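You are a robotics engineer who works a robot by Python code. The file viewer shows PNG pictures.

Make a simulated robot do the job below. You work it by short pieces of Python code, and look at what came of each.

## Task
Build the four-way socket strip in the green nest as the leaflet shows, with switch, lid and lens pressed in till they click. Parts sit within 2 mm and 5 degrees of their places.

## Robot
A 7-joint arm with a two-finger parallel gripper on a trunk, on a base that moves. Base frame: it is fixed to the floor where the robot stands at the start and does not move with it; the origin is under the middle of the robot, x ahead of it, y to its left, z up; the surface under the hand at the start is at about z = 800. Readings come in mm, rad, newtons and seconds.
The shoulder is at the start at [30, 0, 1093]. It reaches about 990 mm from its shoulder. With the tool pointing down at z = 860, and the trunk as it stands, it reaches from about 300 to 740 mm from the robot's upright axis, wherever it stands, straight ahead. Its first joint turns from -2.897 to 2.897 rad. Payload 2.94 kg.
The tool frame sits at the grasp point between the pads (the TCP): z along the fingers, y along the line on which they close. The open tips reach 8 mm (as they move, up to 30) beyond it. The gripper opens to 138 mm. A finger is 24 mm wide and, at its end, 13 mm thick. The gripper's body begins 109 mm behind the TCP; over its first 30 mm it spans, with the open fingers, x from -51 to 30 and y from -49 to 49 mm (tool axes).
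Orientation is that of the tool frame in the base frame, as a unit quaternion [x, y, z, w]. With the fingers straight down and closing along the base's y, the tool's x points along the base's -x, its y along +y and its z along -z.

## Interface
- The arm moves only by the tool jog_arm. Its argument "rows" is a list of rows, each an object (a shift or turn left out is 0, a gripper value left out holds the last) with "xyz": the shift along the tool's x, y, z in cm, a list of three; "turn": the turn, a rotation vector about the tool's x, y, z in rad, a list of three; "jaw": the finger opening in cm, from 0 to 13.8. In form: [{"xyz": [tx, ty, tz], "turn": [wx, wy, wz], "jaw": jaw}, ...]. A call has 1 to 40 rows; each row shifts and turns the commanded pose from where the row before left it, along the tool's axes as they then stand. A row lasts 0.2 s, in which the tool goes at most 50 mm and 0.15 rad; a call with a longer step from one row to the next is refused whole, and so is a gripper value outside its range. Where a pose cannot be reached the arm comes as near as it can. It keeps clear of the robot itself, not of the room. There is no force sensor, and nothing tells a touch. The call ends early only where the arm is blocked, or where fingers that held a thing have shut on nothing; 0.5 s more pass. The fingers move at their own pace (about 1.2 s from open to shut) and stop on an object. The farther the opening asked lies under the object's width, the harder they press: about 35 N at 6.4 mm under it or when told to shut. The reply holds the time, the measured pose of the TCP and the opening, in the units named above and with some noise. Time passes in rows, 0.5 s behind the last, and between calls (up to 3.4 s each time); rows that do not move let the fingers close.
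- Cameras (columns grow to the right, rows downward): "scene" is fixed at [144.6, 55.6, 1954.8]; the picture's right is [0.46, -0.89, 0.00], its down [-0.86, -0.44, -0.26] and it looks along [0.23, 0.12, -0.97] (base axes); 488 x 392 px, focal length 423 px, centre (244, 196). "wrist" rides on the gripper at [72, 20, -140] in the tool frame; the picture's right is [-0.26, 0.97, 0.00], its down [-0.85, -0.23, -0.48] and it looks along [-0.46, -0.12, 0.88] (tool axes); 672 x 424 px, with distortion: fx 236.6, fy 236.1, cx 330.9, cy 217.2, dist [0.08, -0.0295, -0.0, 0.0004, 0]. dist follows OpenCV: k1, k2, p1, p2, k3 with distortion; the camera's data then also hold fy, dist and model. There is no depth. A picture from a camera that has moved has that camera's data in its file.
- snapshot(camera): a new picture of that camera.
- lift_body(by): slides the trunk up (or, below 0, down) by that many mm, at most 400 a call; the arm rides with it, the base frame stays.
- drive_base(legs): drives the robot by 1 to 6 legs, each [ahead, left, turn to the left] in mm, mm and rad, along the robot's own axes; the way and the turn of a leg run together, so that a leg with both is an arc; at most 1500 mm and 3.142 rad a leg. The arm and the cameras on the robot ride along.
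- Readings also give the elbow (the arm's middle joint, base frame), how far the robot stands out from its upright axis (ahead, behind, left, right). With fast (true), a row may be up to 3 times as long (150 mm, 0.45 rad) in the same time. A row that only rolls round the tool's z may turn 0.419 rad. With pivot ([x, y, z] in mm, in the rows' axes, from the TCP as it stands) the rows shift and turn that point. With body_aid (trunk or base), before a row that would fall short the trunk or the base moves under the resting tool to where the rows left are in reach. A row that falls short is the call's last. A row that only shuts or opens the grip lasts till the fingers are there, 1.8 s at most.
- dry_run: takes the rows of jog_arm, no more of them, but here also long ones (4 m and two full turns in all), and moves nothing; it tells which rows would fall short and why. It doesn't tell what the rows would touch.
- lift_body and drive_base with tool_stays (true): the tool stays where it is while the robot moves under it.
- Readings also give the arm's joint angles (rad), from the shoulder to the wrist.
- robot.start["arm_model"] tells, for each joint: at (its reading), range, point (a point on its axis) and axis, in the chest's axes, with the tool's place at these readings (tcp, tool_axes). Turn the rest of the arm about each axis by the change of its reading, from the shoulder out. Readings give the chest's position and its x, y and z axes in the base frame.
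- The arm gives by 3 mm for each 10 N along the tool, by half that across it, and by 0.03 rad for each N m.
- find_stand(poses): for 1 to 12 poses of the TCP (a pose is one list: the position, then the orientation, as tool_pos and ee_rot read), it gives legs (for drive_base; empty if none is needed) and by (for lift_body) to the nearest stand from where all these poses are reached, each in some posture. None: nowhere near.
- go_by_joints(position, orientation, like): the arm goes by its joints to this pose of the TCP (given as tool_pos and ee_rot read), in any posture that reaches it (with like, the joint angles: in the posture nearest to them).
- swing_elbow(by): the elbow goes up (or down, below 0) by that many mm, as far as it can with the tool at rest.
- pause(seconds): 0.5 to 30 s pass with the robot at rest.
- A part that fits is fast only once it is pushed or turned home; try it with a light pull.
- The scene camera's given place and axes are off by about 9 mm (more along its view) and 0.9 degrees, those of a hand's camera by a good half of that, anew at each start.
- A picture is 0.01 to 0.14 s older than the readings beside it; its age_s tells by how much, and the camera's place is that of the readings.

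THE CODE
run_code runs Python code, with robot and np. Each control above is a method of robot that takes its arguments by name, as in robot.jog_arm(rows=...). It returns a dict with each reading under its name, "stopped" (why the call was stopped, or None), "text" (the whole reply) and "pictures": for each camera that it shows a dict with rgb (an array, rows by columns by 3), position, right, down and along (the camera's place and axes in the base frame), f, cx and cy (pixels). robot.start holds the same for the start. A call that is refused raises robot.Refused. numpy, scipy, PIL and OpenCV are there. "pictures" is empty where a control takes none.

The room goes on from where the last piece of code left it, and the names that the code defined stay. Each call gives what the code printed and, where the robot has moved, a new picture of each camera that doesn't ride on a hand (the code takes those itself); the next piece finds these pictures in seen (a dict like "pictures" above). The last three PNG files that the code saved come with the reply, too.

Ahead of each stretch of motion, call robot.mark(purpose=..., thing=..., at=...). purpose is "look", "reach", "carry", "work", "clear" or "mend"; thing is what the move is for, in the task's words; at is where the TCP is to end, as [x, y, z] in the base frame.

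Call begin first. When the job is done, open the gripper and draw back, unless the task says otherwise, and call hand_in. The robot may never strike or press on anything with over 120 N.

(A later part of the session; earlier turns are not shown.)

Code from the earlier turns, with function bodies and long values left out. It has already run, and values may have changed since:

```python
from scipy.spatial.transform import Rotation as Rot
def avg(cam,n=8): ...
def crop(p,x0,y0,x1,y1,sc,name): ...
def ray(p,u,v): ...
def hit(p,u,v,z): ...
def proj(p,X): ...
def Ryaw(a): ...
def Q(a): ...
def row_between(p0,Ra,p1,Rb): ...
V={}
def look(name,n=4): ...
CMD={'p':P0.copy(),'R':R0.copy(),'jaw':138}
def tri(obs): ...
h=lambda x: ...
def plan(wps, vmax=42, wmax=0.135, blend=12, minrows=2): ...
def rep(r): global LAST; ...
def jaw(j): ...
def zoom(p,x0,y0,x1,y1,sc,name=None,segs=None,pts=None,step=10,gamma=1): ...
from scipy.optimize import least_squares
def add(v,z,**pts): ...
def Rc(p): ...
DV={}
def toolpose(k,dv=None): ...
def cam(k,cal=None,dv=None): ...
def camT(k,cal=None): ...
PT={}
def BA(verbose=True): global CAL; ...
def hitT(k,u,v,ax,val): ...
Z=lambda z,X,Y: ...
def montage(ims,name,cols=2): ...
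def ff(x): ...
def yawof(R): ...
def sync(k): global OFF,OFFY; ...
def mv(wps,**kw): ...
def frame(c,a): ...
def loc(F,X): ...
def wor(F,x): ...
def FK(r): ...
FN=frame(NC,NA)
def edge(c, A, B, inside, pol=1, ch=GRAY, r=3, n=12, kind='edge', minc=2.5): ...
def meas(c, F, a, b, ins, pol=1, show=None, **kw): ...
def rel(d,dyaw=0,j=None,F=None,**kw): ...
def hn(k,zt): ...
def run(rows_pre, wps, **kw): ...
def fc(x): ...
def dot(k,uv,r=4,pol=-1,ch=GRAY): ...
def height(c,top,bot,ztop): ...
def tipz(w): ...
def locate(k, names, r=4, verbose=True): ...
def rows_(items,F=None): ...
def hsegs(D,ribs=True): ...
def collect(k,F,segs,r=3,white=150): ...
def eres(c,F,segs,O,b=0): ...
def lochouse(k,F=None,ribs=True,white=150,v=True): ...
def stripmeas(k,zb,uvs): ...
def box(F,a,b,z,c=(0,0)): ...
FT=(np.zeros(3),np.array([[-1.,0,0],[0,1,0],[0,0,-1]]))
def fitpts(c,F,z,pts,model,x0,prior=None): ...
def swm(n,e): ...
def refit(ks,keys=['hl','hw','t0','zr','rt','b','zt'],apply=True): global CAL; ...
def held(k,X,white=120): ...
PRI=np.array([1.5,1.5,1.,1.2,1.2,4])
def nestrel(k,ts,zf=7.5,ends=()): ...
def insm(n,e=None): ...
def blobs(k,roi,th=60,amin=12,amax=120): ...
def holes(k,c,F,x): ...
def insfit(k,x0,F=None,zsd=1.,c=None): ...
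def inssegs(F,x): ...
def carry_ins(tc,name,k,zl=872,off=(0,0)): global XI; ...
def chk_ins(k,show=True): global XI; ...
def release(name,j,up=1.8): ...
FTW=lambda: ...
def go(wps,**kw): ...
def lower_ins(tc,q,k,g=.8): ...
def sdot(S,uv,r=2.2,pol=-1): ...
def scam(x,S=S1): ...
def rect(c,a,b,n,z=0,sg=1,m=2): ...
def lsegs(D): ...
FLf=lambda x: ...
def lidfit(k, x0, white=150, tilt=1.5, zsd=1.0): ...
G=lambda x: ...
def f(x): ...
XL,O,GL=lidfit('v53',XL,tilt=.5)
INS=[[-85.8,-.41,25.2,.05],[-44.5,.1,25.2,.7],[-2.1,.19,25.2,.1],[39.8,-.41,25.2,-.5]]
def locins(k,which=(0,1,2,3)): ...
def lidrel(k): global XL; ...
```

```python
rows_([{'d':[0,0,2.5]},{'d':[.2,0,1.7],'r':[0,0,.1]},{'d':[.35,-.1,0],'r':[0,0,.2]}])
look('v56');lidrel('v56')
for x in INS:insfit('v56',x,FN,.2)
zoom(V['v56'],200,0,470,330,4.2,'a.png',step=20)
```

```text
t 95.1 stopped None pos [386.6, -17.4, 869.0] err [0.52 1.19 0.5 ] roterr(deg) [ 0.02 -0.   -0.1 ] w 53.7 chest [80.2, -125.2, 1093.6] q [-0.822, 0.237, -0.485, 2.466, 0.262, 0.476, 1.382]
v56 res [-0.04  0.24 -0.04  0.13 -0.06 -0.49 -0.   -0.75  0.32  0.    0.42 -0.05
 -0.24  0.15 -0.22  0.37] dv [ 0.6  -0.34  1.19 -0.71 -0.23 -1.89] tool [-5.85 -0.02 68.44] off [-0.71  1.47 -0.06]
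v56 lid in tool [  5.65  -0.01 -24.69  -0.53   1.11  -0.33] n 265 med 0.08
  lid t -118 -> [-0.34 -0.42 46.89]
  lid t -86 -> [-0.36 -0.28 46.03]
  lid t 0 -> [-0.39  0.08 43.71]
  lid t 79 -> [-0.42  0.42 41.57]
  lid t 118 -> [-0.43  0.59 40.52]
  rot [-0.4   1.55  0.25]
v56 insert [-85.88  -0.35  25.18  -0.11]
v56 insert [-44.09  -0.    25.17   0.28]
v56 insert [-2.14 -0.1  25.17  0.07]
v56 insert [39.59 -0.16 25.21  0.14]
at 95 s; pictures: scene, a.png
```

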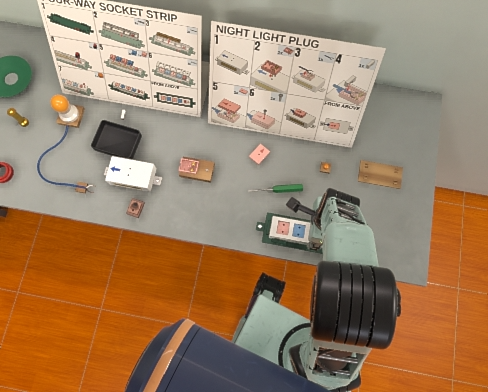

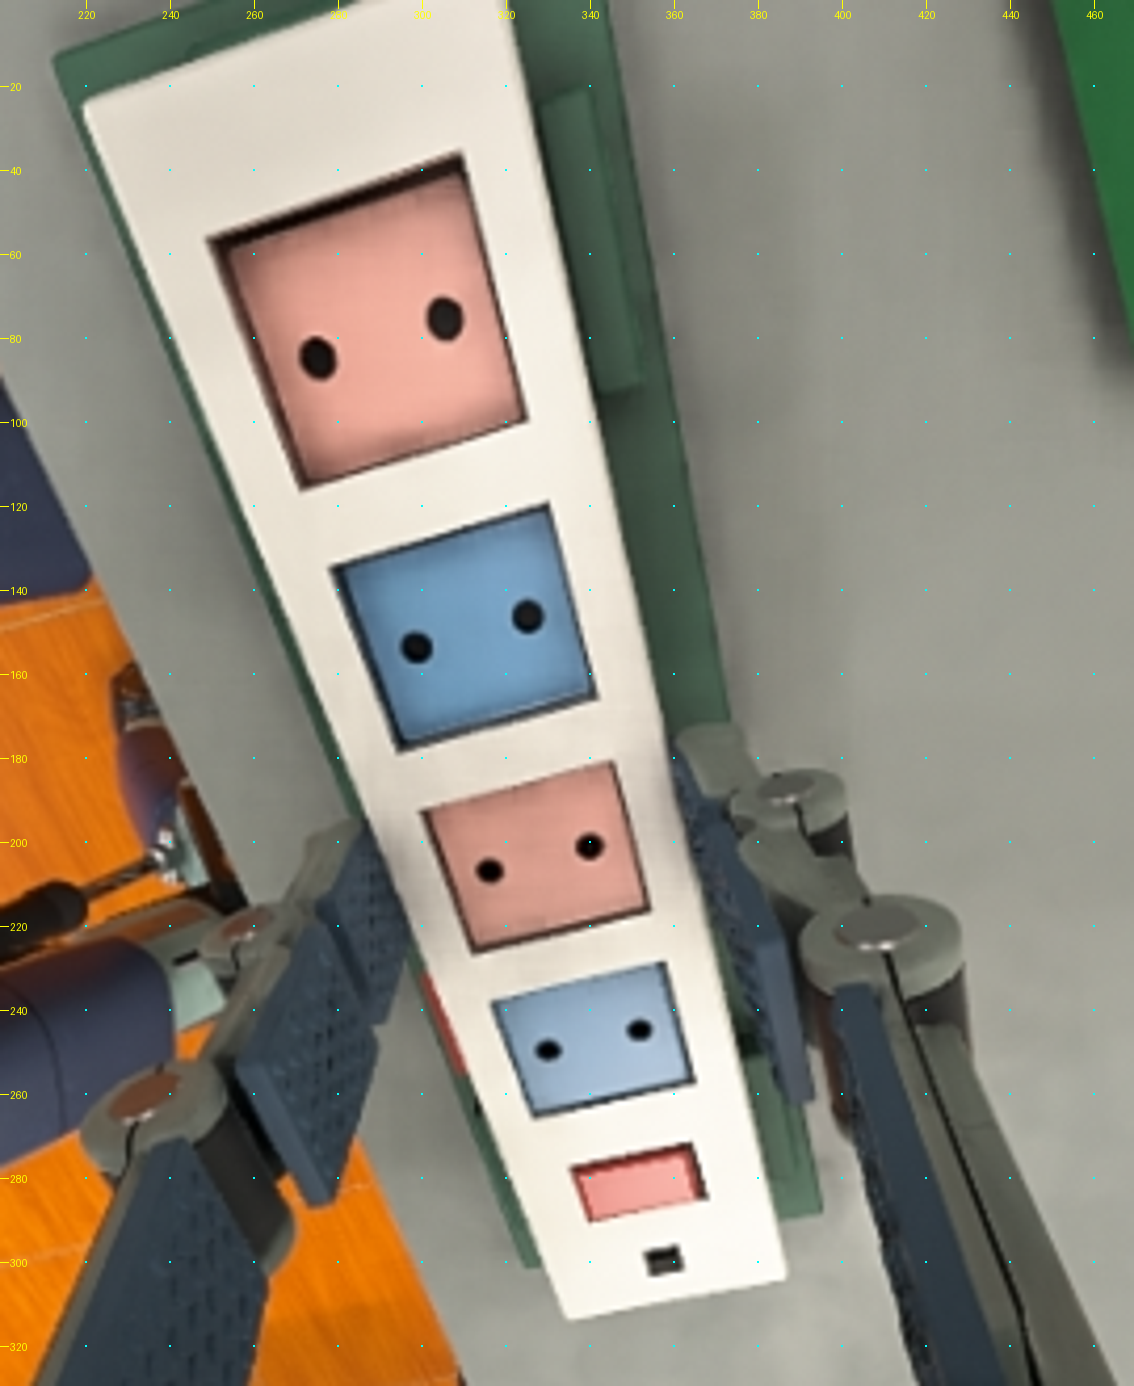

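```python
INS=[[-85.88,-.35,25.2,-.1],[-44.09,0,25.2,.28],[-2.14,-.1,25.2,.07],[39.59,-.16,25.2,.14]]
rows_([{'d':[.35,0,-.6],'r':[0,-.35,0]},{'d':[0,0,-1.3],'r':[.1,-.55,0]},{'d':[0,0,-1.5],'r':[.1,-.5,0]},{'d':[0,0,-1.6]}])
look('v57');lidrel('v57')
zoom(V['v57'],200,0,470,330,4.2,'a.png',step=20)
```

```text
t 96.1 stopped None pos [386.7, -18.3, 864.0] err [0.52 0.63 0.5 ] roterr(deg) [-0.06 -0.11  0.06] w 53.7 chest [80.1, -125.2, 1093.7] q [-0.859, 0.251, -0.499, 2.473, 0.229, 0.452, 1.433]
v57 res [-0.15 -0.08 -0.    0.15  0.1  -0.1   0.21 -0.09 -0.12  0.09 -0.01  0.1
  0.   -0.11 -0.02  0.05] dv [-0.44 -0.01  0.6   0.06 -0.   -2.37] tool [-5.48 -0.53 64.26] off [-0.68  0.96  0.76]
v57 lid in tool [  5.59   0.05 -24.37  -0.38   1.22  -0.36] n 265 med 0.13
  lid t -118 -> [ 0.6  -0.75 40.17]
  lid t -86 -> [ 0.6  -0.62 40.13]
  lid t 0 -> [ 0.6  -0.28 40.01]
  lid t 79 -> [ 0.6   0.04 39.9 ]
  lid t 118 -> [ 0.6   0.2  39.84]
  rot [-0.06  0.08  0.23]
at 96 s; pictures: scene, a.png
```

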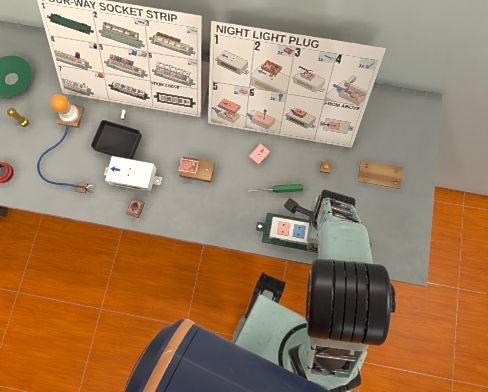

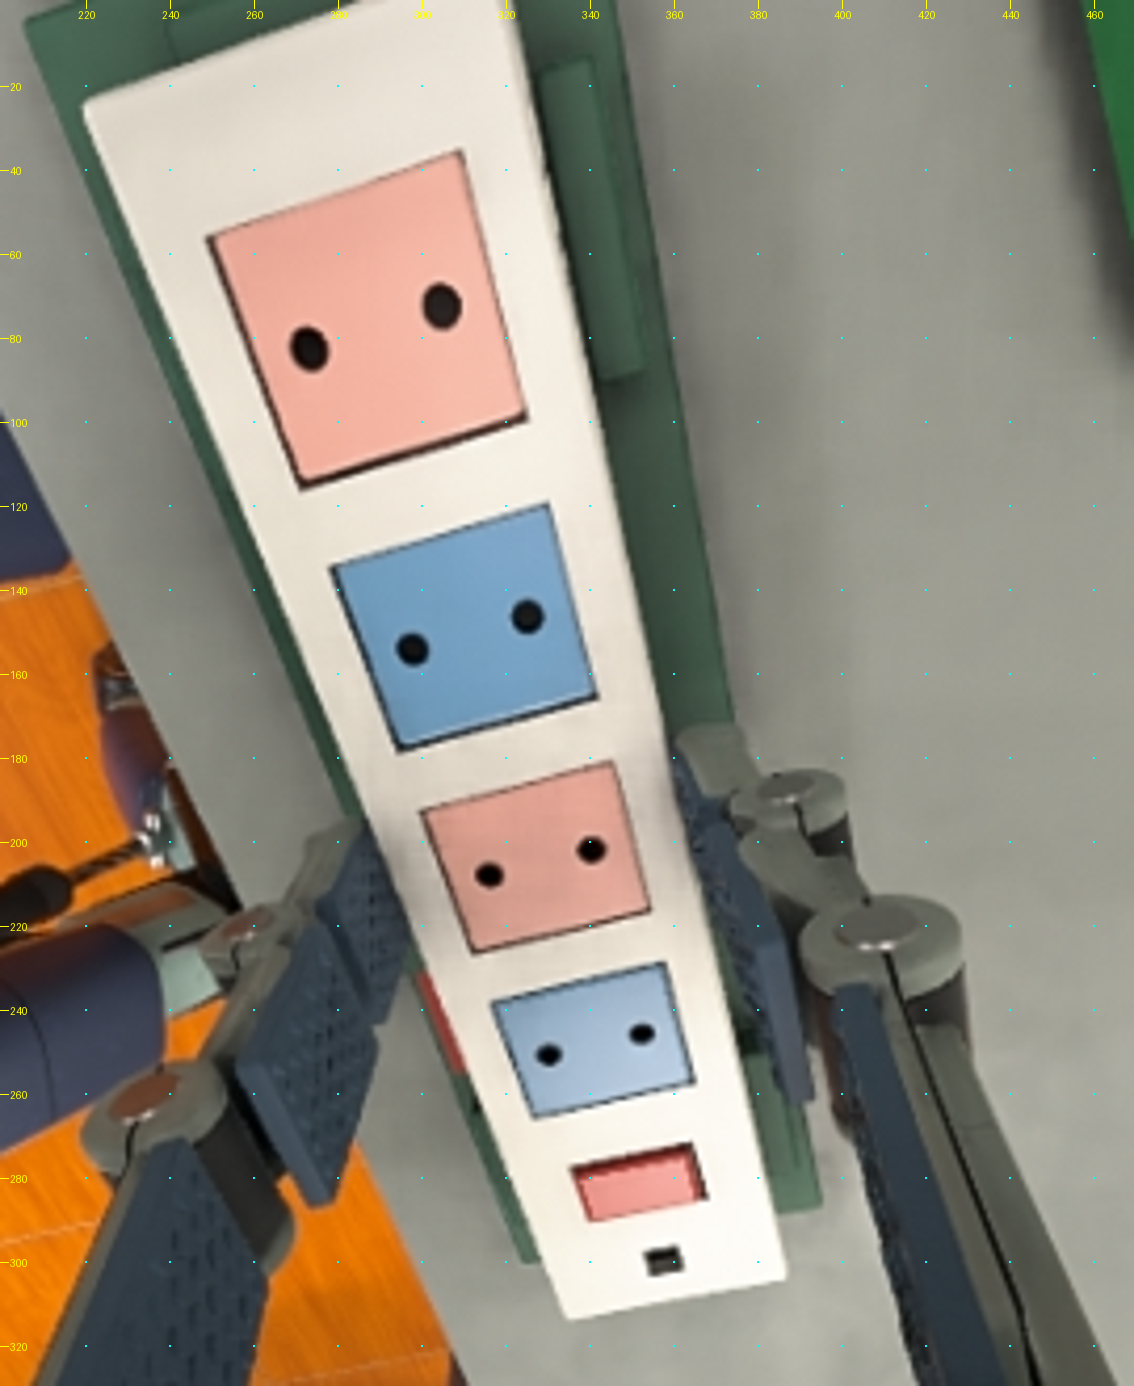

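```python
robot.mark(purpose='work',thing='lid',at=[float(CMD['p'][0]),float(CMD['p'][1]),862.])
rows_([{'d':[-.3,.3,-.3],'r':[0,0,-.12]},{'d':[0,0,-2.2]},{'d':[0,0,-3]},{'d':[0,0,-3]},{'d':[0,0,-2.5]}])
look('v58');lidrel('v58')
zoom(V['v58'],200,0,470,330,4.2,'a.png',step=20)
```

```text
t 97.4 stopped None pos [387.8, -18.9, 862.1] err [ 1.42 -0.34  9.6 ] roterr(deg) [0.16 0.01 0.02] w 53.7 chest [79.2, -125.5, 1094.2] q [-0.845, 0.264, -0.489, 2.468, 0.248, 0.447, 1.415]
v58 res [-0.17 -0.05  0.04  0.19  0.15 -0.16  0.19 -0.18 -0.1   0.09 -0.06  0.15
 -0.04  0.01 -0.03 -0.01] dv [-0.99 -1.39  0.64 -0.11  0.   -5.46] tool [-5.75 -0.36 62.52] off [-0.66  0.83 10.02]
v58 lid in tool [  5.62   0.05 -23.65  -0.22   1.14  -0.31] n 259 med 0.14
  lid t -118 -> [ 0.23 -0.43 39.51]
  lid t -86 -> [ 0.23 -0.34 39.36]
  lid t 0 -> [ 0.23 -0.1  38.96]
  lid t 79 -> [ 0.23  0.13 38.59]
  lid t 118 -> [ 0.23  0.24 38.4 ]
  rot [0.17 0.27 0.16]
at 97 s; pictures: scene, a.png
```

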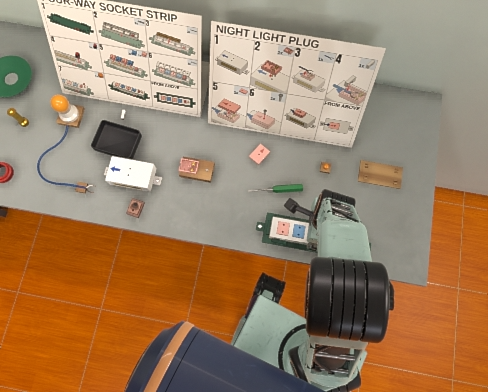

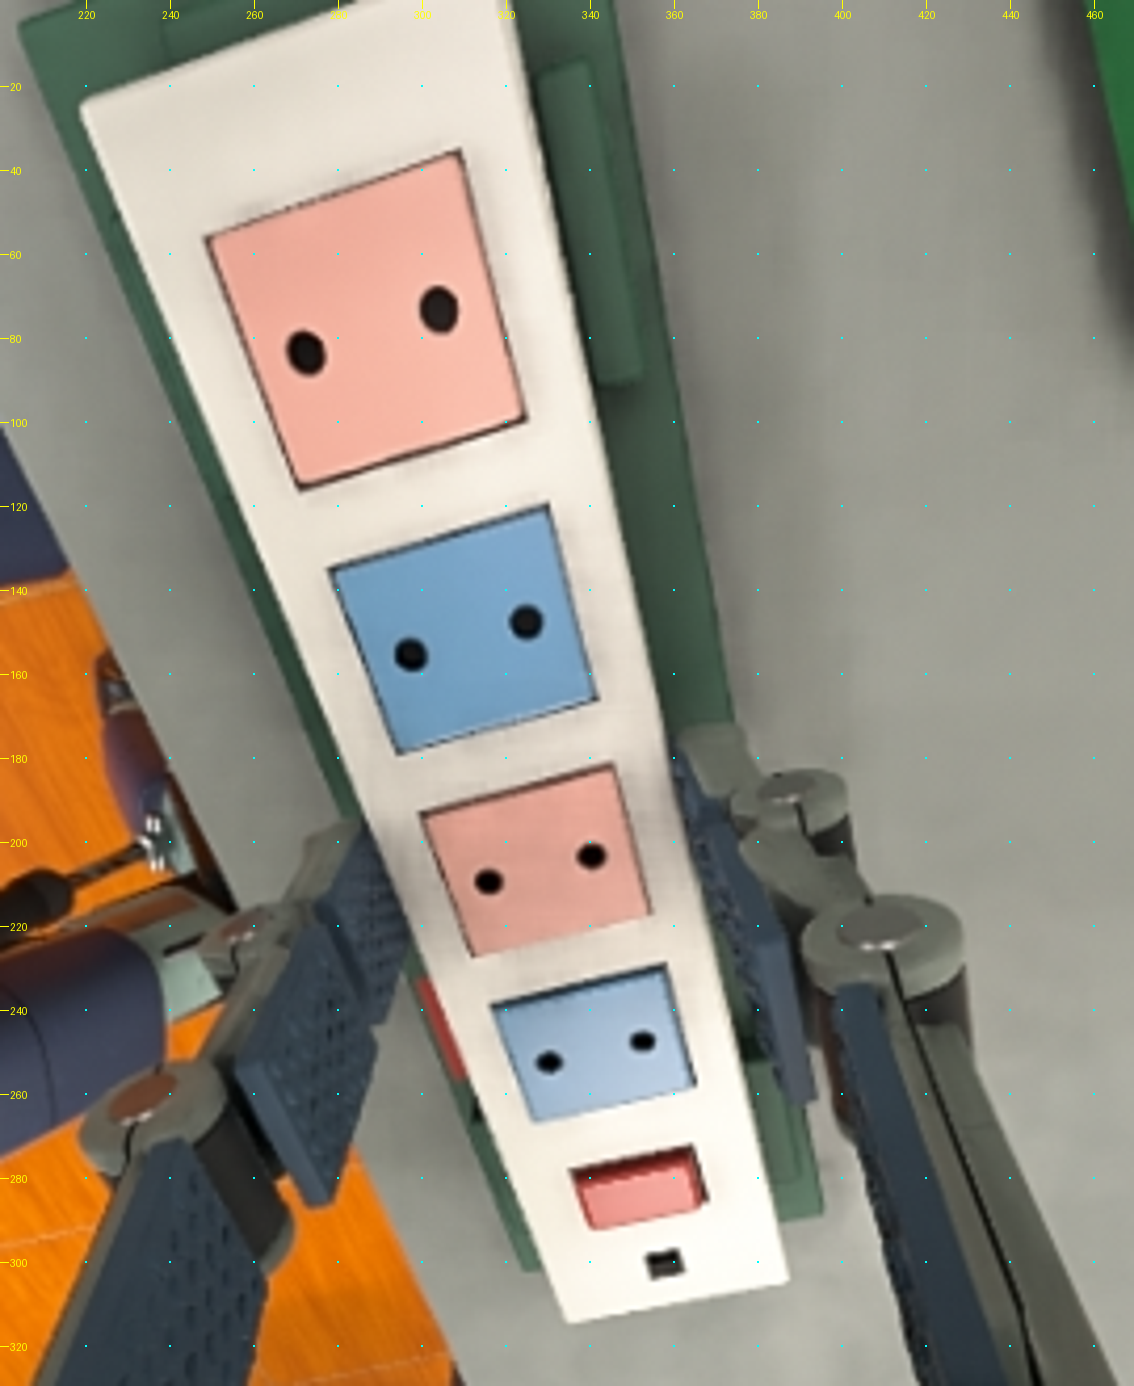

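```python
_lsegs=lsegs
def outer_only(on):
    global lsegs
    lsegs=(lambda D:rect(0,D['hl'],D['hw'],14)) if on else _lsegs
outer_only(True)
for k in['v54','v57','v58']:lidrel(k)
```

```text
v54 res [ 0.02 -0.24  0.08 -0.15  0.02  0.52  0.06  0.71 -0.37  0.06 -0.37 -0.
  0.24 -0.2   0.17 -0.26] dv [ 0.05  0.25 -0.22  0.66  0.21 -0.47] tool [-5.84  0.43 72.99] off [-0.15  1.23 -0.81]
v54 lid in tool [  5.67   0.01 -24.57  -0.21  -0.01  -0.34] n 140 med 0.08
  lid t -118 -> [-0.24  0.57 48.73]
  lid t -86 -> [-0.24  0.56 48.64]
  lid t 0 -> [-0.24  0.51 48.4 ]
  lid t 79 -> [-0.24  0.46 48.18]
  lid t 118 -> [-0.24  0.44 48.07]
  rot [-0.13  0.16 -0.03]
v57 res [-0.15 -0.08 -0.    0.15  0.1  -0.1   0.21 -0.1  -0.12  0.09 -0.01  0.1
 -0.   -0.11 -0.02  0.05] dv [-0.44 -0.01  0.6   0.06 -0.   -2.36] tool [-5.48 -0.53 64.26] off [-0.68  0.96  0.76]
v57 lid in tool [  6.     0.15 -24.13  -0.31   1.52  -0.45] n 138 med 0.09
  lid t -118 -> [ 1.   -0.47 41.05]
  lid t -86 -> [ 1.   -0.39 40.83]
  lid t 0 -> [ 1.   -0.17 40.26]
  lid t 79 -> [ 1.    0.02 39.73]
  lid t 118 -> [ 0.99  0.12 39.47]
  rot [0.01 0.38 0.14]
v58 res [-0.17 -0.05  0.04  0.19  0.15 -0.16  0.19 -0.18 -0.1   0.09 -0.06  0.15
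 -0.03  0.01 -0.03 -0.01] dv [-0.99 -1.39  0.64 -0.11  0.   -5.47] tool [-5.75 -0.36 62.52] off [-0.66  0.83 10.02]
v58 lid in tool [  5.9    0.09 -23.7   -0.35   1.24  -0.34] n 138 med 0.09
  lid t -118 -> [ 0.51 -0.33 39.66]
  lid t -86 -> [ 0.51 -0.25 39.45]
  lid t 0 -> [ 0.51 -0.06 38.91]
  lid t 79 -> [ 0.51  0.12 38.41]
  lid t 118 -> [ 0.51  0.21 38.16]
  rot [0.04 0.36 0.13]
at 97 s; pictures: none, as the robot has not moved
```

```python
rows_([{'d':[0,0,4.5]},{'d':[0,0,4.8]},{'d':[0,0,2.8]},{'d':[0,0,1.7]}])
look('v59');PRI=np.array([1.5,1.5,4.,8,8,4]);lidrel('v59');PRI=np.array([1.5,1.5,1.,1.2,1.2,4])
nestrel('v58',[(-100,-70),(-60,-45),(115,128)]);nestrel('v59',[(-100,-70),(-60,-45),(115,128)])
zoom(V['v59'],200,0,470,330,4.2,'a.png',step=20)
```

```text
t 98.4 stopped None pos [386.3, -18.3, 864.4] err [-0.08  0.26 -1.9 ] roterr(deg) [0.16 0.01 0.02] w 53.7 chest [80.8, -124.6, 1091.6] q [-0.857, 0.248, -0.497, 2.473, 0.229, 0.456, 1.433]
v59 res [-0.24 -0.03  0.06  0.16  0.15 -0.14  0.2  -0.14 -0.06  0.07 -0.02  0.15
 -0.07 -0.08 -0.   -0.01] dv [ 0.65  0.38 -4.01  3.63  0.38 -2.98] tool [-5.73 -0.38 62.23] off [-0.64  0.81 -4.07]
v59 lid in tool [  5.92   0.13 -23.39  -0.52   1.2   -0.34] n 133 med 0.08
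  lid t -118 -> [ 0.53 -0.33 39.67]
  lid t -86 -> [ 0.53 -0.26 39.47]
  lid t 0 -> [ 0.53 -0.06 38.93]
  lid t 79 -> [ 0.53  0.12 38.44]
  lid t 118 -> [ 0.53  0.21 38.2 ]
  rot [-0.17  0.36  0.13]
v58 nest t -100 mid 0.58 w 83.07 (-40.96 42.12)
v58 nest t -60 mid 0.44 w 83.00 (-41.06 41.94)
v58 nest t 115 mid -0.20 w 83.08 (-41.74 41.34)
v59 nest t -100 mid 0.84 w 82.12 (-40.22 41.90)
v59 nest t -60 mid 0.71 w 82.15 (-40.36 41.79)
v59 nest t 115 mid 0.02 w 82.11 (-41.04 41.07)
at 98 s; pictures: scene, a.png
```

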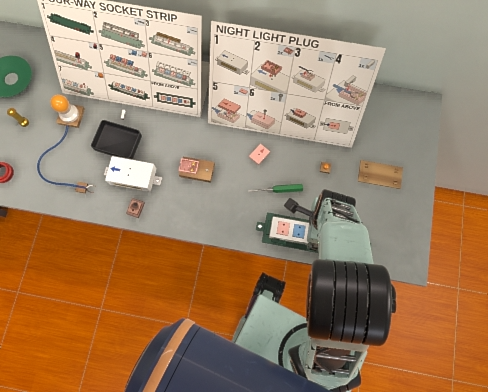

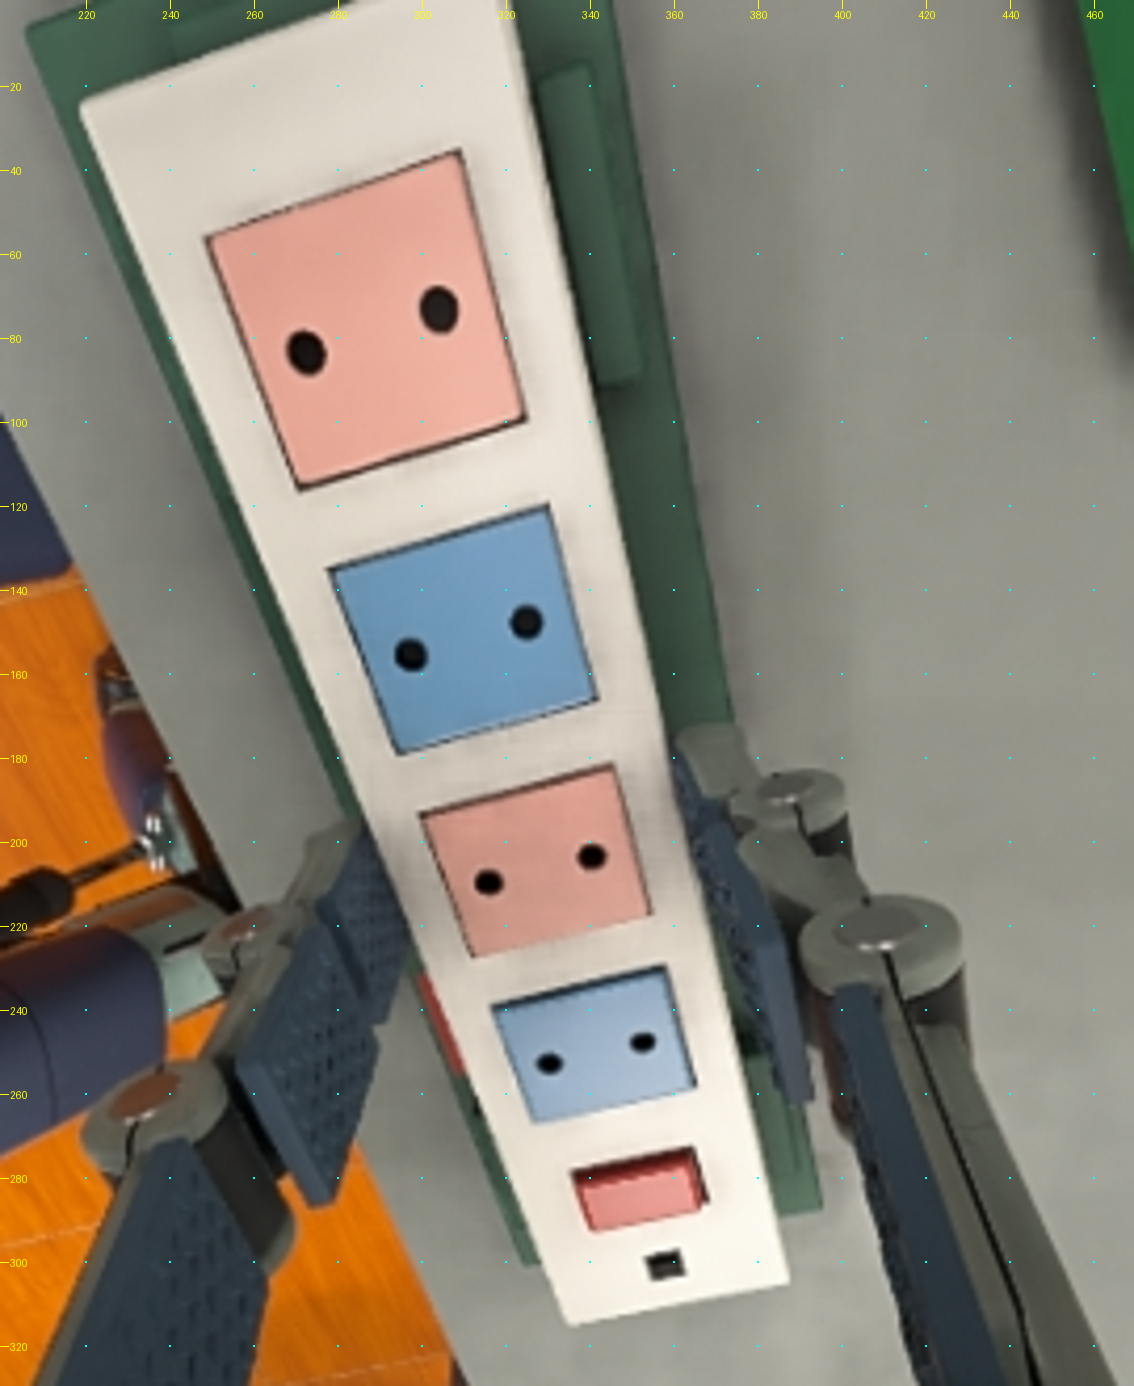

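```python
robot.mark(purpose='clear',thing='lid',at=[float(CMD['p'][0]),float(CMD['p'][1]),862.])
rows_([{'d':[0,.4,-1.2],'r':[0,0,-.15]},{'d':[0,0,-2.4]},{},{'j':64}])
look('v60');lidrel('v60');nestrel('v60',[(-100,-70),(-60,-45),(115,128)],ends=[(-1,-38,-22),(1,36,39)])
LB=np.mean([PT[n] for n in['lbNL','lbFL','lbNR','lbFR']],0);d=PT['lbNR']+PT['lbFR']-PT['lbNL']-PT['lbFL'];print(LB,np.degrees(np.arctan2(d[0],-d[1])))
ims=[];LO={}
for k in['v0','v1','v2','v12','v20','v37','v39','v48','v51']:
    u,v=np.round(proj(cam(k),LB+[0,0,3])[0]).astype(int);print(k,u,v)
    if 10<u<665 and 10<v<400:LO[k]=(u-24,v-24,10);ims.append(zoom(V[k],u-24,v-24,u+24,v+24,10))
montage(ims,'a.png',3)
```

```text
t 99.5 stopped None pos [389.1, -19.9, 861.6] err [ 2.34 -1.46 -1.1 ] roterr(deg) [0.16 0.01 0.17] w 64.1 chest [80.8, -124.6, 1091.8] q [-0.841, 0.26, -0.489, 2.47, 0.244, 0.449, 1.415]
v60 res [-0.24 -0.03  0.05  0.14  0.1  -0.09  0.21 -0.19 -0.12  0.04 -0.    0.16
 -0.01 -0.03 -0.01 -0.  ] dv [-1.    0.67  0.96  0.04  0.03 -1.02] tool [-5.14 -0.08 62.27] off [-0.04  0.72 -0.43]
v60 lid in tool [  5.31  -0.2  -23.53  -0.42   1.16  -0.3 ] n 142 med 0.08
  lid t -118 -> [ 0.53 -0.34 39.4 ]
  lid t -86 -> [ 0.53 -0.27 39.24]
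  lid t 0 -> [ 0.53 -0.08 38.82]
  lid t 79 -> [ 0.53  0.09 38.43]
  lid t 118 -> [ 0.53  0.18 38.24]
  rot [-0.05  0.28  0.13]
v60 nest t -100 mid -0.45 w 82.97 (-41.93 41.04)
v60 nest t -60 mid -0.46 w 83.05 (-41.98 41.07)
v60 nest t 115 mid -1.03 w 83.15 (-42.61 40.54)
  end nan
  end 132.57659660428564
[582.79  29.51 806.51] 16.647569915760794
v0 325 246
v1 380 196
v2 393 49
v12 607 147
v20 576 158
v37 563 217
v39 572 219
v48 572 164
v51 122 355
at 100 s; pictures: scene, a.png
```

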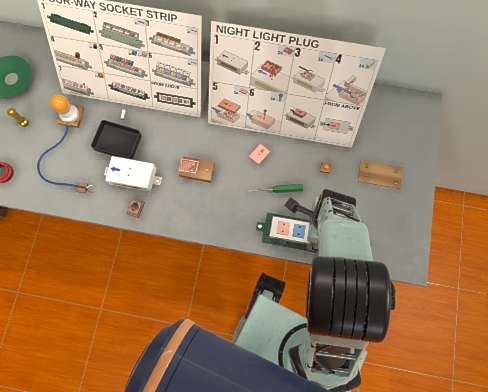

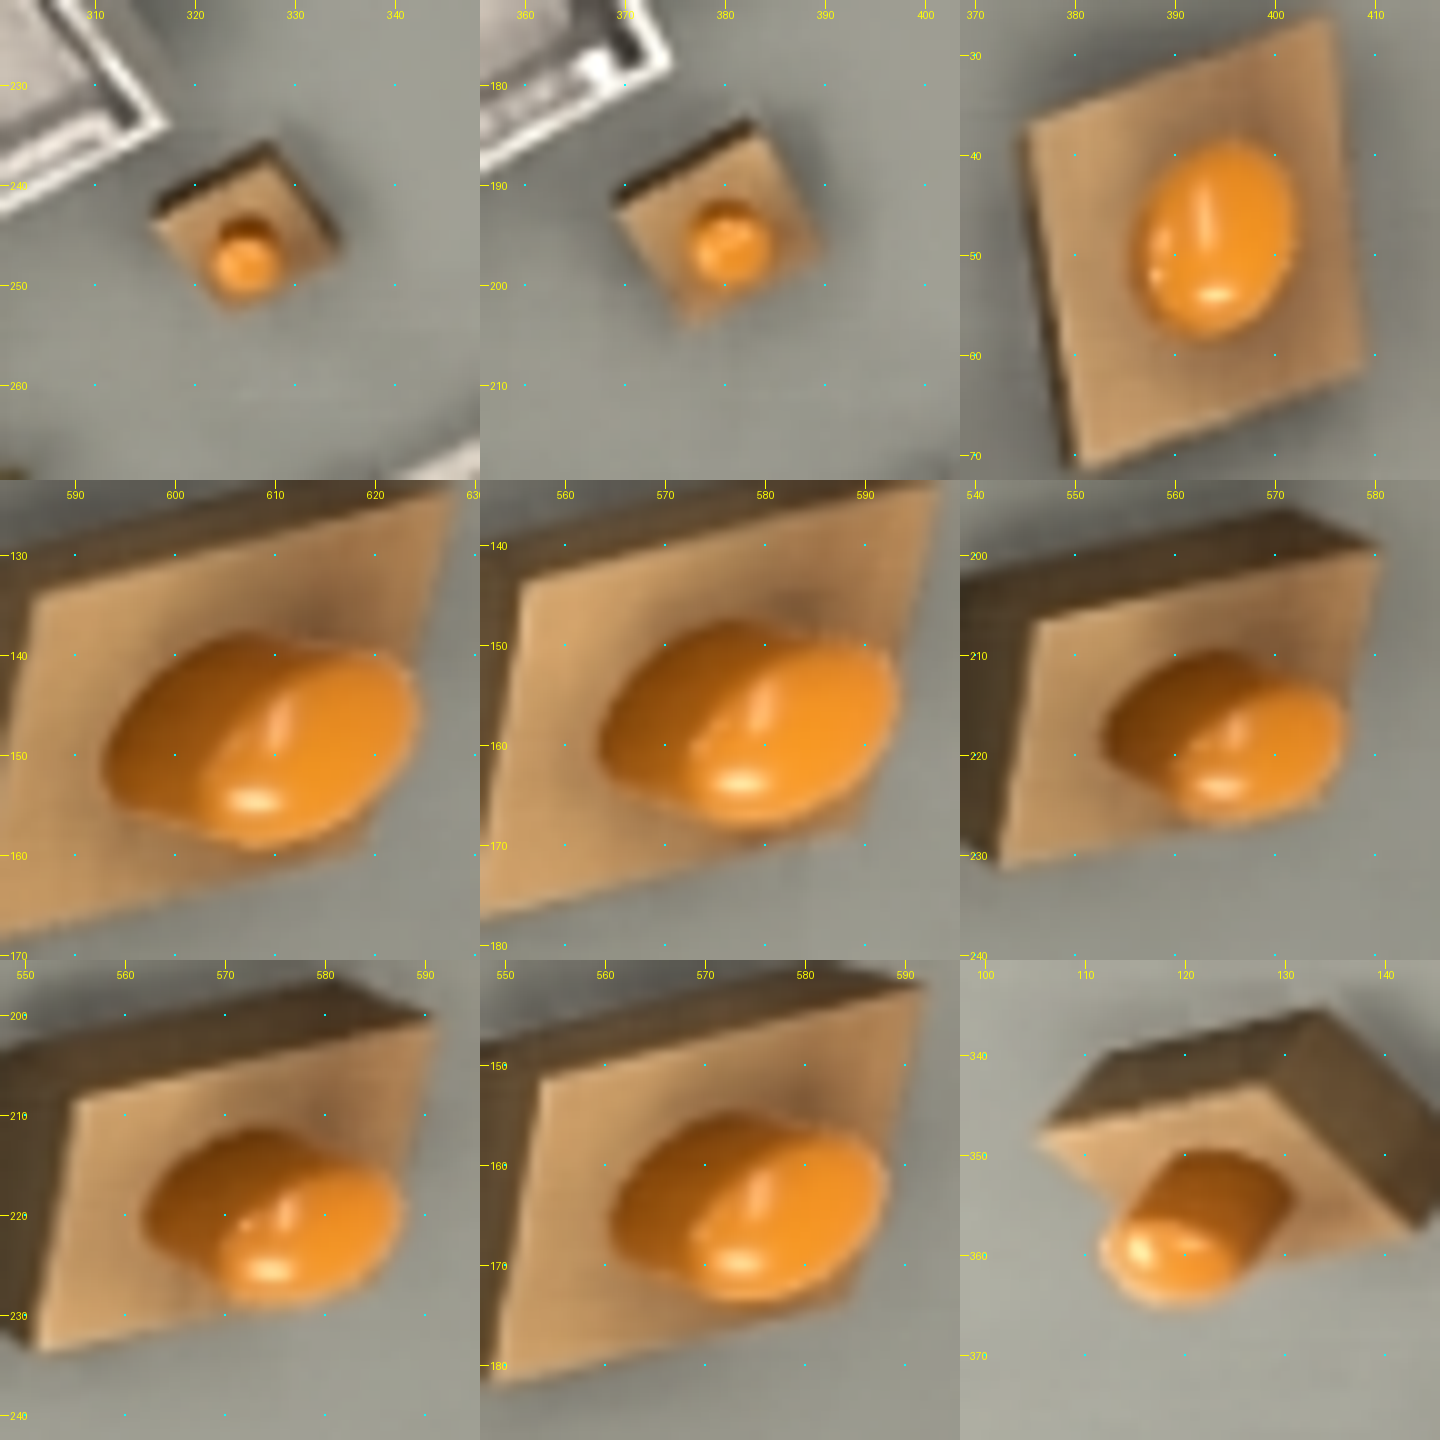

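```python
def circ(F,c,r,z,n=24):
    P=[wor(F,[c[0]+r*np.cos(a),c[1]+r*np.sin(a),z]) for a in np.linspace(0,2*np.pi,n+1)];return list(zip(P[:-1],P[1:]))
LC=hit(cam('v2'),393.9,48.3,812);print(LC)
FLe=frame([LC[0],LC[1],800],16.7)
robot.mark(purpose='reach',thing='lens',at=[float(LC[0]),float(LC[1]),838.])
p=CMD['p'].copy();T=np.array([LC[0]-.7,LC[1]-.3,841.])
go([([p[0],p[1],890],None,64),([T[0],T[1],875],16.8,26),(T,16.8,26)],vmax=38,blend=8)
look('v61');sync('v61');print(loc(FLe,toolpose('v61')[0]))
sg=circ(FLe,(0,0),7,6.8)+circ(FLe,(0,0),7,14.5)+box(frame([LB[0],LB[1],800],16.65),28,28,6.8)
montage([zoom(cam('v61'),285,160,365,240,9,segs=sg),zoom(cam('v39'),535,180,615,260,9,segs=sg)],'a.png')
```

```text
[582.58  29.84 812.  ]
t 102.1 stopped None pos [582.6, 28.6, 840.7] err [ 0.72 -0.94 -0.3 ] roterr(deg) [ 0.07  0.09 -0.13] w 26.1 chest [80.9, -124.6, 1091.8] q [-0.616, 0.689, -0.393, 1.791, 0.372, 0.738, 1.304]
v61 tool [582.44  30.79 841.44] yaw 16.72 off [0.56 1.25 0.44] rot off [ 0.2   0.18 -0.08]
[-0.95  0.14 41.44]
at 102 s; pictures: scene, a.png
```

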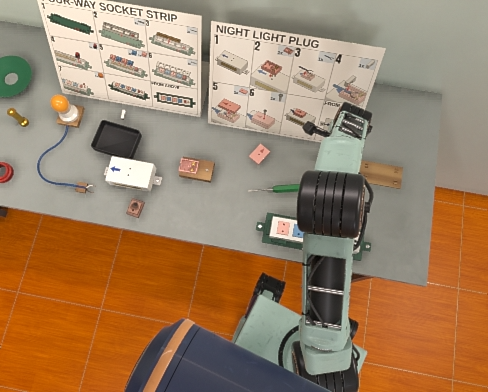

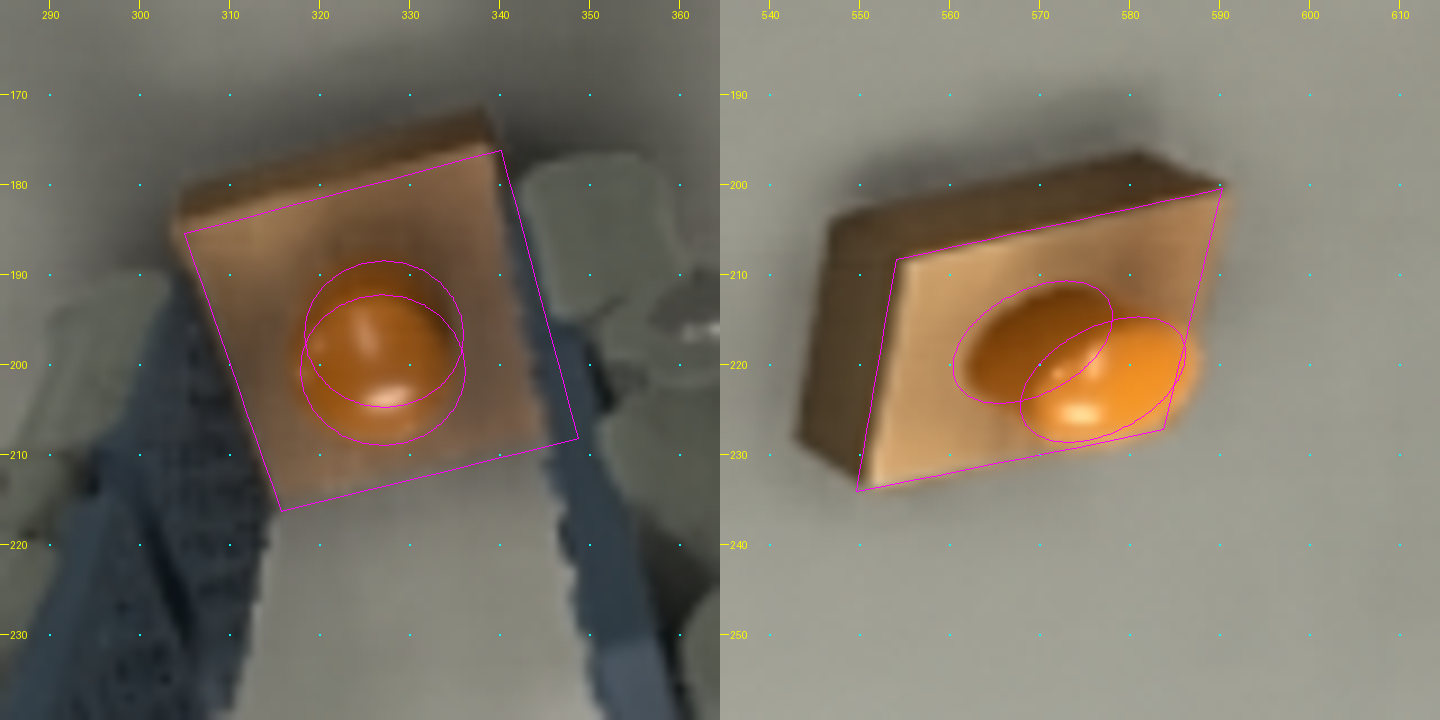

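```python
print('block height',height(cam('v39'),Z((535,180,9),183,260),Z((535,180,9),108,220),807)[:2])
r=rows_([{'d':[.3,-.8,-2]},{'d':[0,0,-1.3]},{},{'j':4}],FLe)
look('v62');sync('v62');print(FK(r)[0])
zoom(V['v62'],290,165,360,230,15,'a.png',gamma=.7)
```

```text
block height (np.float64(9.16), array([-0.04,  0.09]))
t 103.4 stopped None pos [582.3, 30.3, 838.4] err [1.1  1.28 0.7 ] roterr(deg) [ 0.12 -0.23 -0.06] w 25.0 chest [80.4, -124.7, 1091.8] q [-0.616, 0.689, -0.389, 1.798, 0.375, 0.726, 1.302]
v62 tool [582.86  28.39 837.11] yaw 16.83 off [ 1.66 -0.63 -0.59] rot off [ 0.07 -0.14  0.03]
[581.26  30.3  837.41]
at 103 s; pictures: scene, a.png
```

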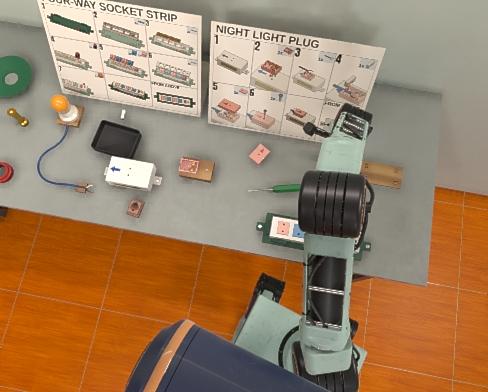

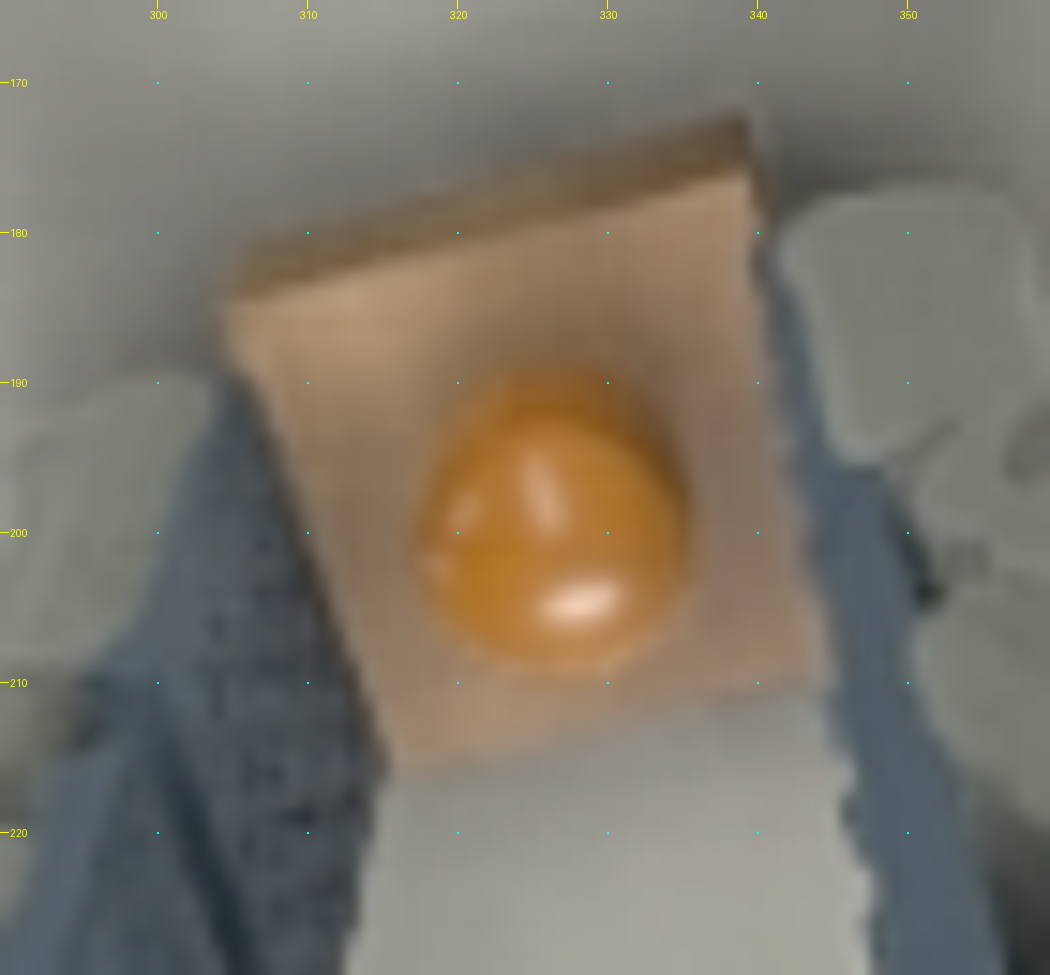

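```python
r=rows_([{'d':[0,0,1.1]},{'j':4}],FLe)
look('v63');sync('v63');print(FK(r)[0])
zoom(V['v63'],290,165,360,230,15,'a.png',gamma=.7)
```

```text
t 103.9 stopped None pos [582.1, 30.3, 838.4] err [ 0.9   1.28 -0.4 ] roterr(deg) [ 0.21 -0.3  -0.06] w 24.5 chest [80.7, -124.5, 1091.7] q [-0.616, 0.688, -0.389, 1.801, 0.377, 0.721, 1.3]
v63 tool [582.42  29.59 839.06] yaw 16.77 off [1.22 0.57 0.26] rot off [ 0.11 -0.36 -0.03]
[581.64  30.37 836.89]
at 104 s; pictures: scene, a.png
```

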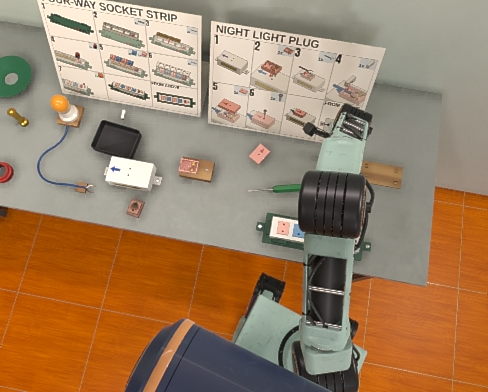

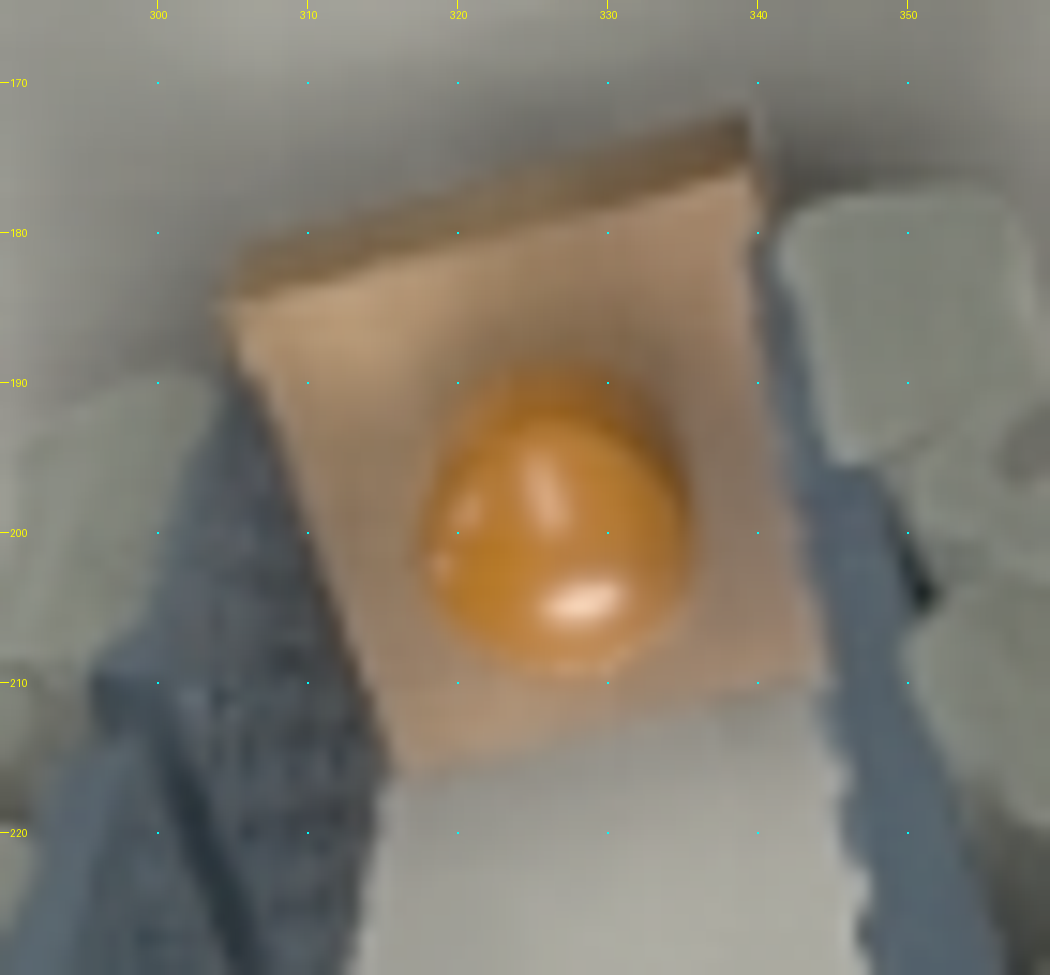

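```python
robot.mark(purpose='mend',thing='lens',at=[float(LC[0]),float(LC[1]),840.])
r=rows_([{'j':28},{'d':[0,0,1.3]},{},{},{'j':5}],FLe)
look('v64');sync('v64');print(FK(r)[0])
zoom(V['v64'],290,165,360,230,15,'a.png',gamma=.7)
```

```text
t 105.5 stopped None pos [581.8, 30.4, 838.6] err [ 0.6   1.38 -1.5 ] roterr(deg) [ 0.16  0.02 -0.29] w 13.9 chest [80.8, -124.6, 1091.7] q [-0.618, 0.689, -0.391, 1.798, 0.374, 0.73, 1.304]
v64 tool [581.22  30.35 838.32] yaw 16.78 off [ 0.02  1.33 -1.78] rot off [ 0.06  0.01 -0.02]
[580.6   30.12 837.28]
at 106 s; pictures: scene, a.png
```

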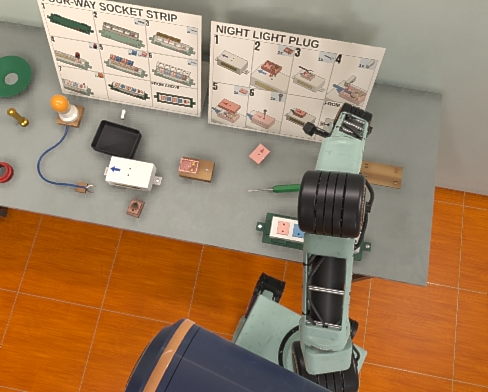

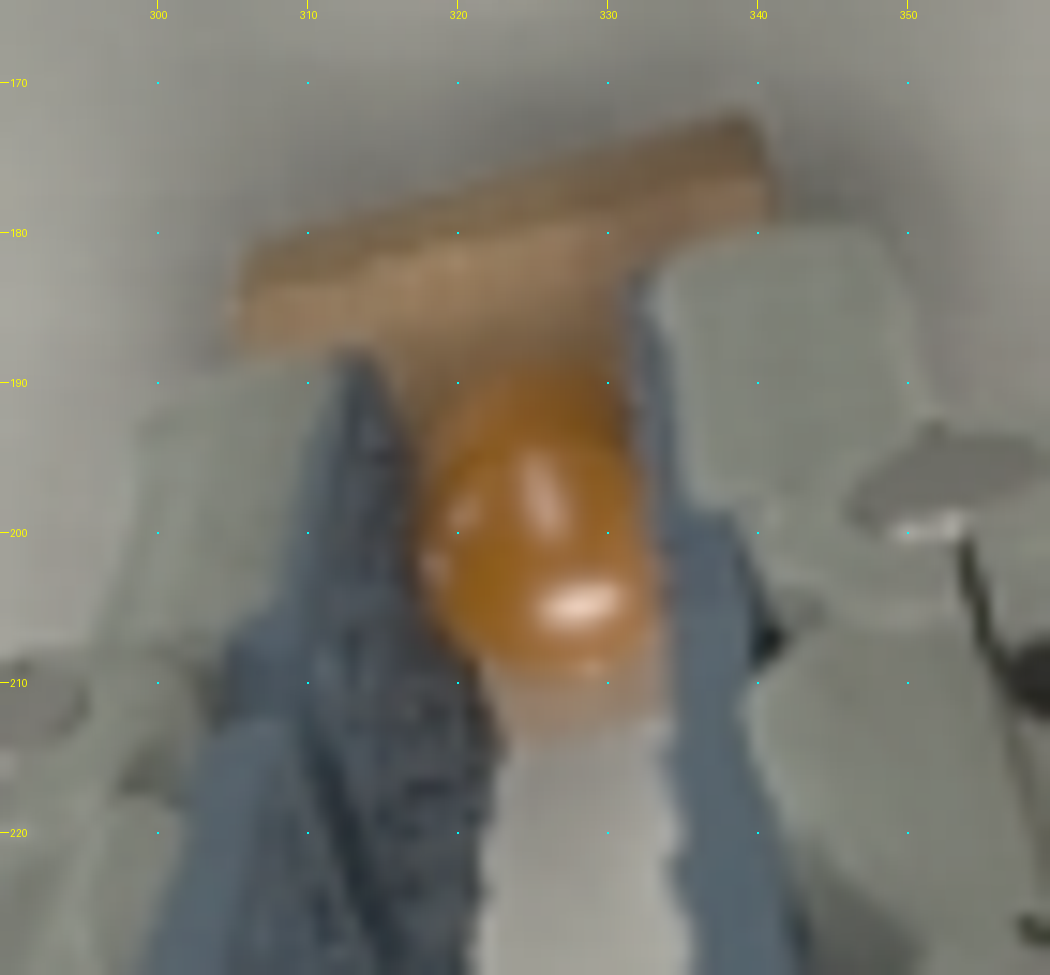

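```python
ct=camT('v63');z=(290,165,15)
top=[(418,545),(440,628),(500,665),(570,679),(640,655),(685,590),(692,525),(660,460),(560,417)];base=[(550,360),(490,378),(620,375),(455,420)]
PT_=[loc(FT,hitT('v63',*Z(z,*q),2,30)) for q in base]
def f(x):
    return [np.hypot(*(loc(FT,hitT('v63',*Z(z,*q),2,30-x[2]))[:2]-x[:2]))-7 for q in top]+[np.hypot(*(q[:2]-x[:2]))-7 for q in PT_]
s=least_squares(f,[0,0,8]);print(s.x,s.fun)
XLe=np.array([s.x[0]+.1,0,-30.])
T=wor(FN,[104.8-XLe[0]+.3,.15-.7,80])
robot.mark(purpose='carry',thing='lens',at=[float(T[0]),float(T[1]),868.5])
p=CMD['p'].copy()
go([([p[0],p[1],885],None,None),([T[0],T[1],903],16.85,None),(T,16.85,None)],vmax=30,blend=7)
look('v65');sync('v65')
zoom(V['v65'],220,0,440,290,4.6,'a.png',step=20)
```

```text
[-0.59  0.11  7.52] [-0.13  0.24 -0.07  0.11  0.07 -0.29 -0.17  0.06  0.16  0.15  0.06  0.07
 -0.48]
t 108.6 stopped None pos [418.9, -124.8, 879.5] err [ 0.14 -0.4  -0.5 ] roterr(deg) [ 0.09 -0.07 -0.34] w 13.9 chest [80.8, -124.6, 1091.8] q [-0.534, 0.237, -0.567, 2.424, 0.253, 0.529, 1.038]
v65 tool [ 419.04 -124.    878.84] yaw 16.76 off [ 0.28  0.4  -1.16] rot off [ 0.12  0.04 -0.09]
at 109 s; pictures: scene, a.png
```

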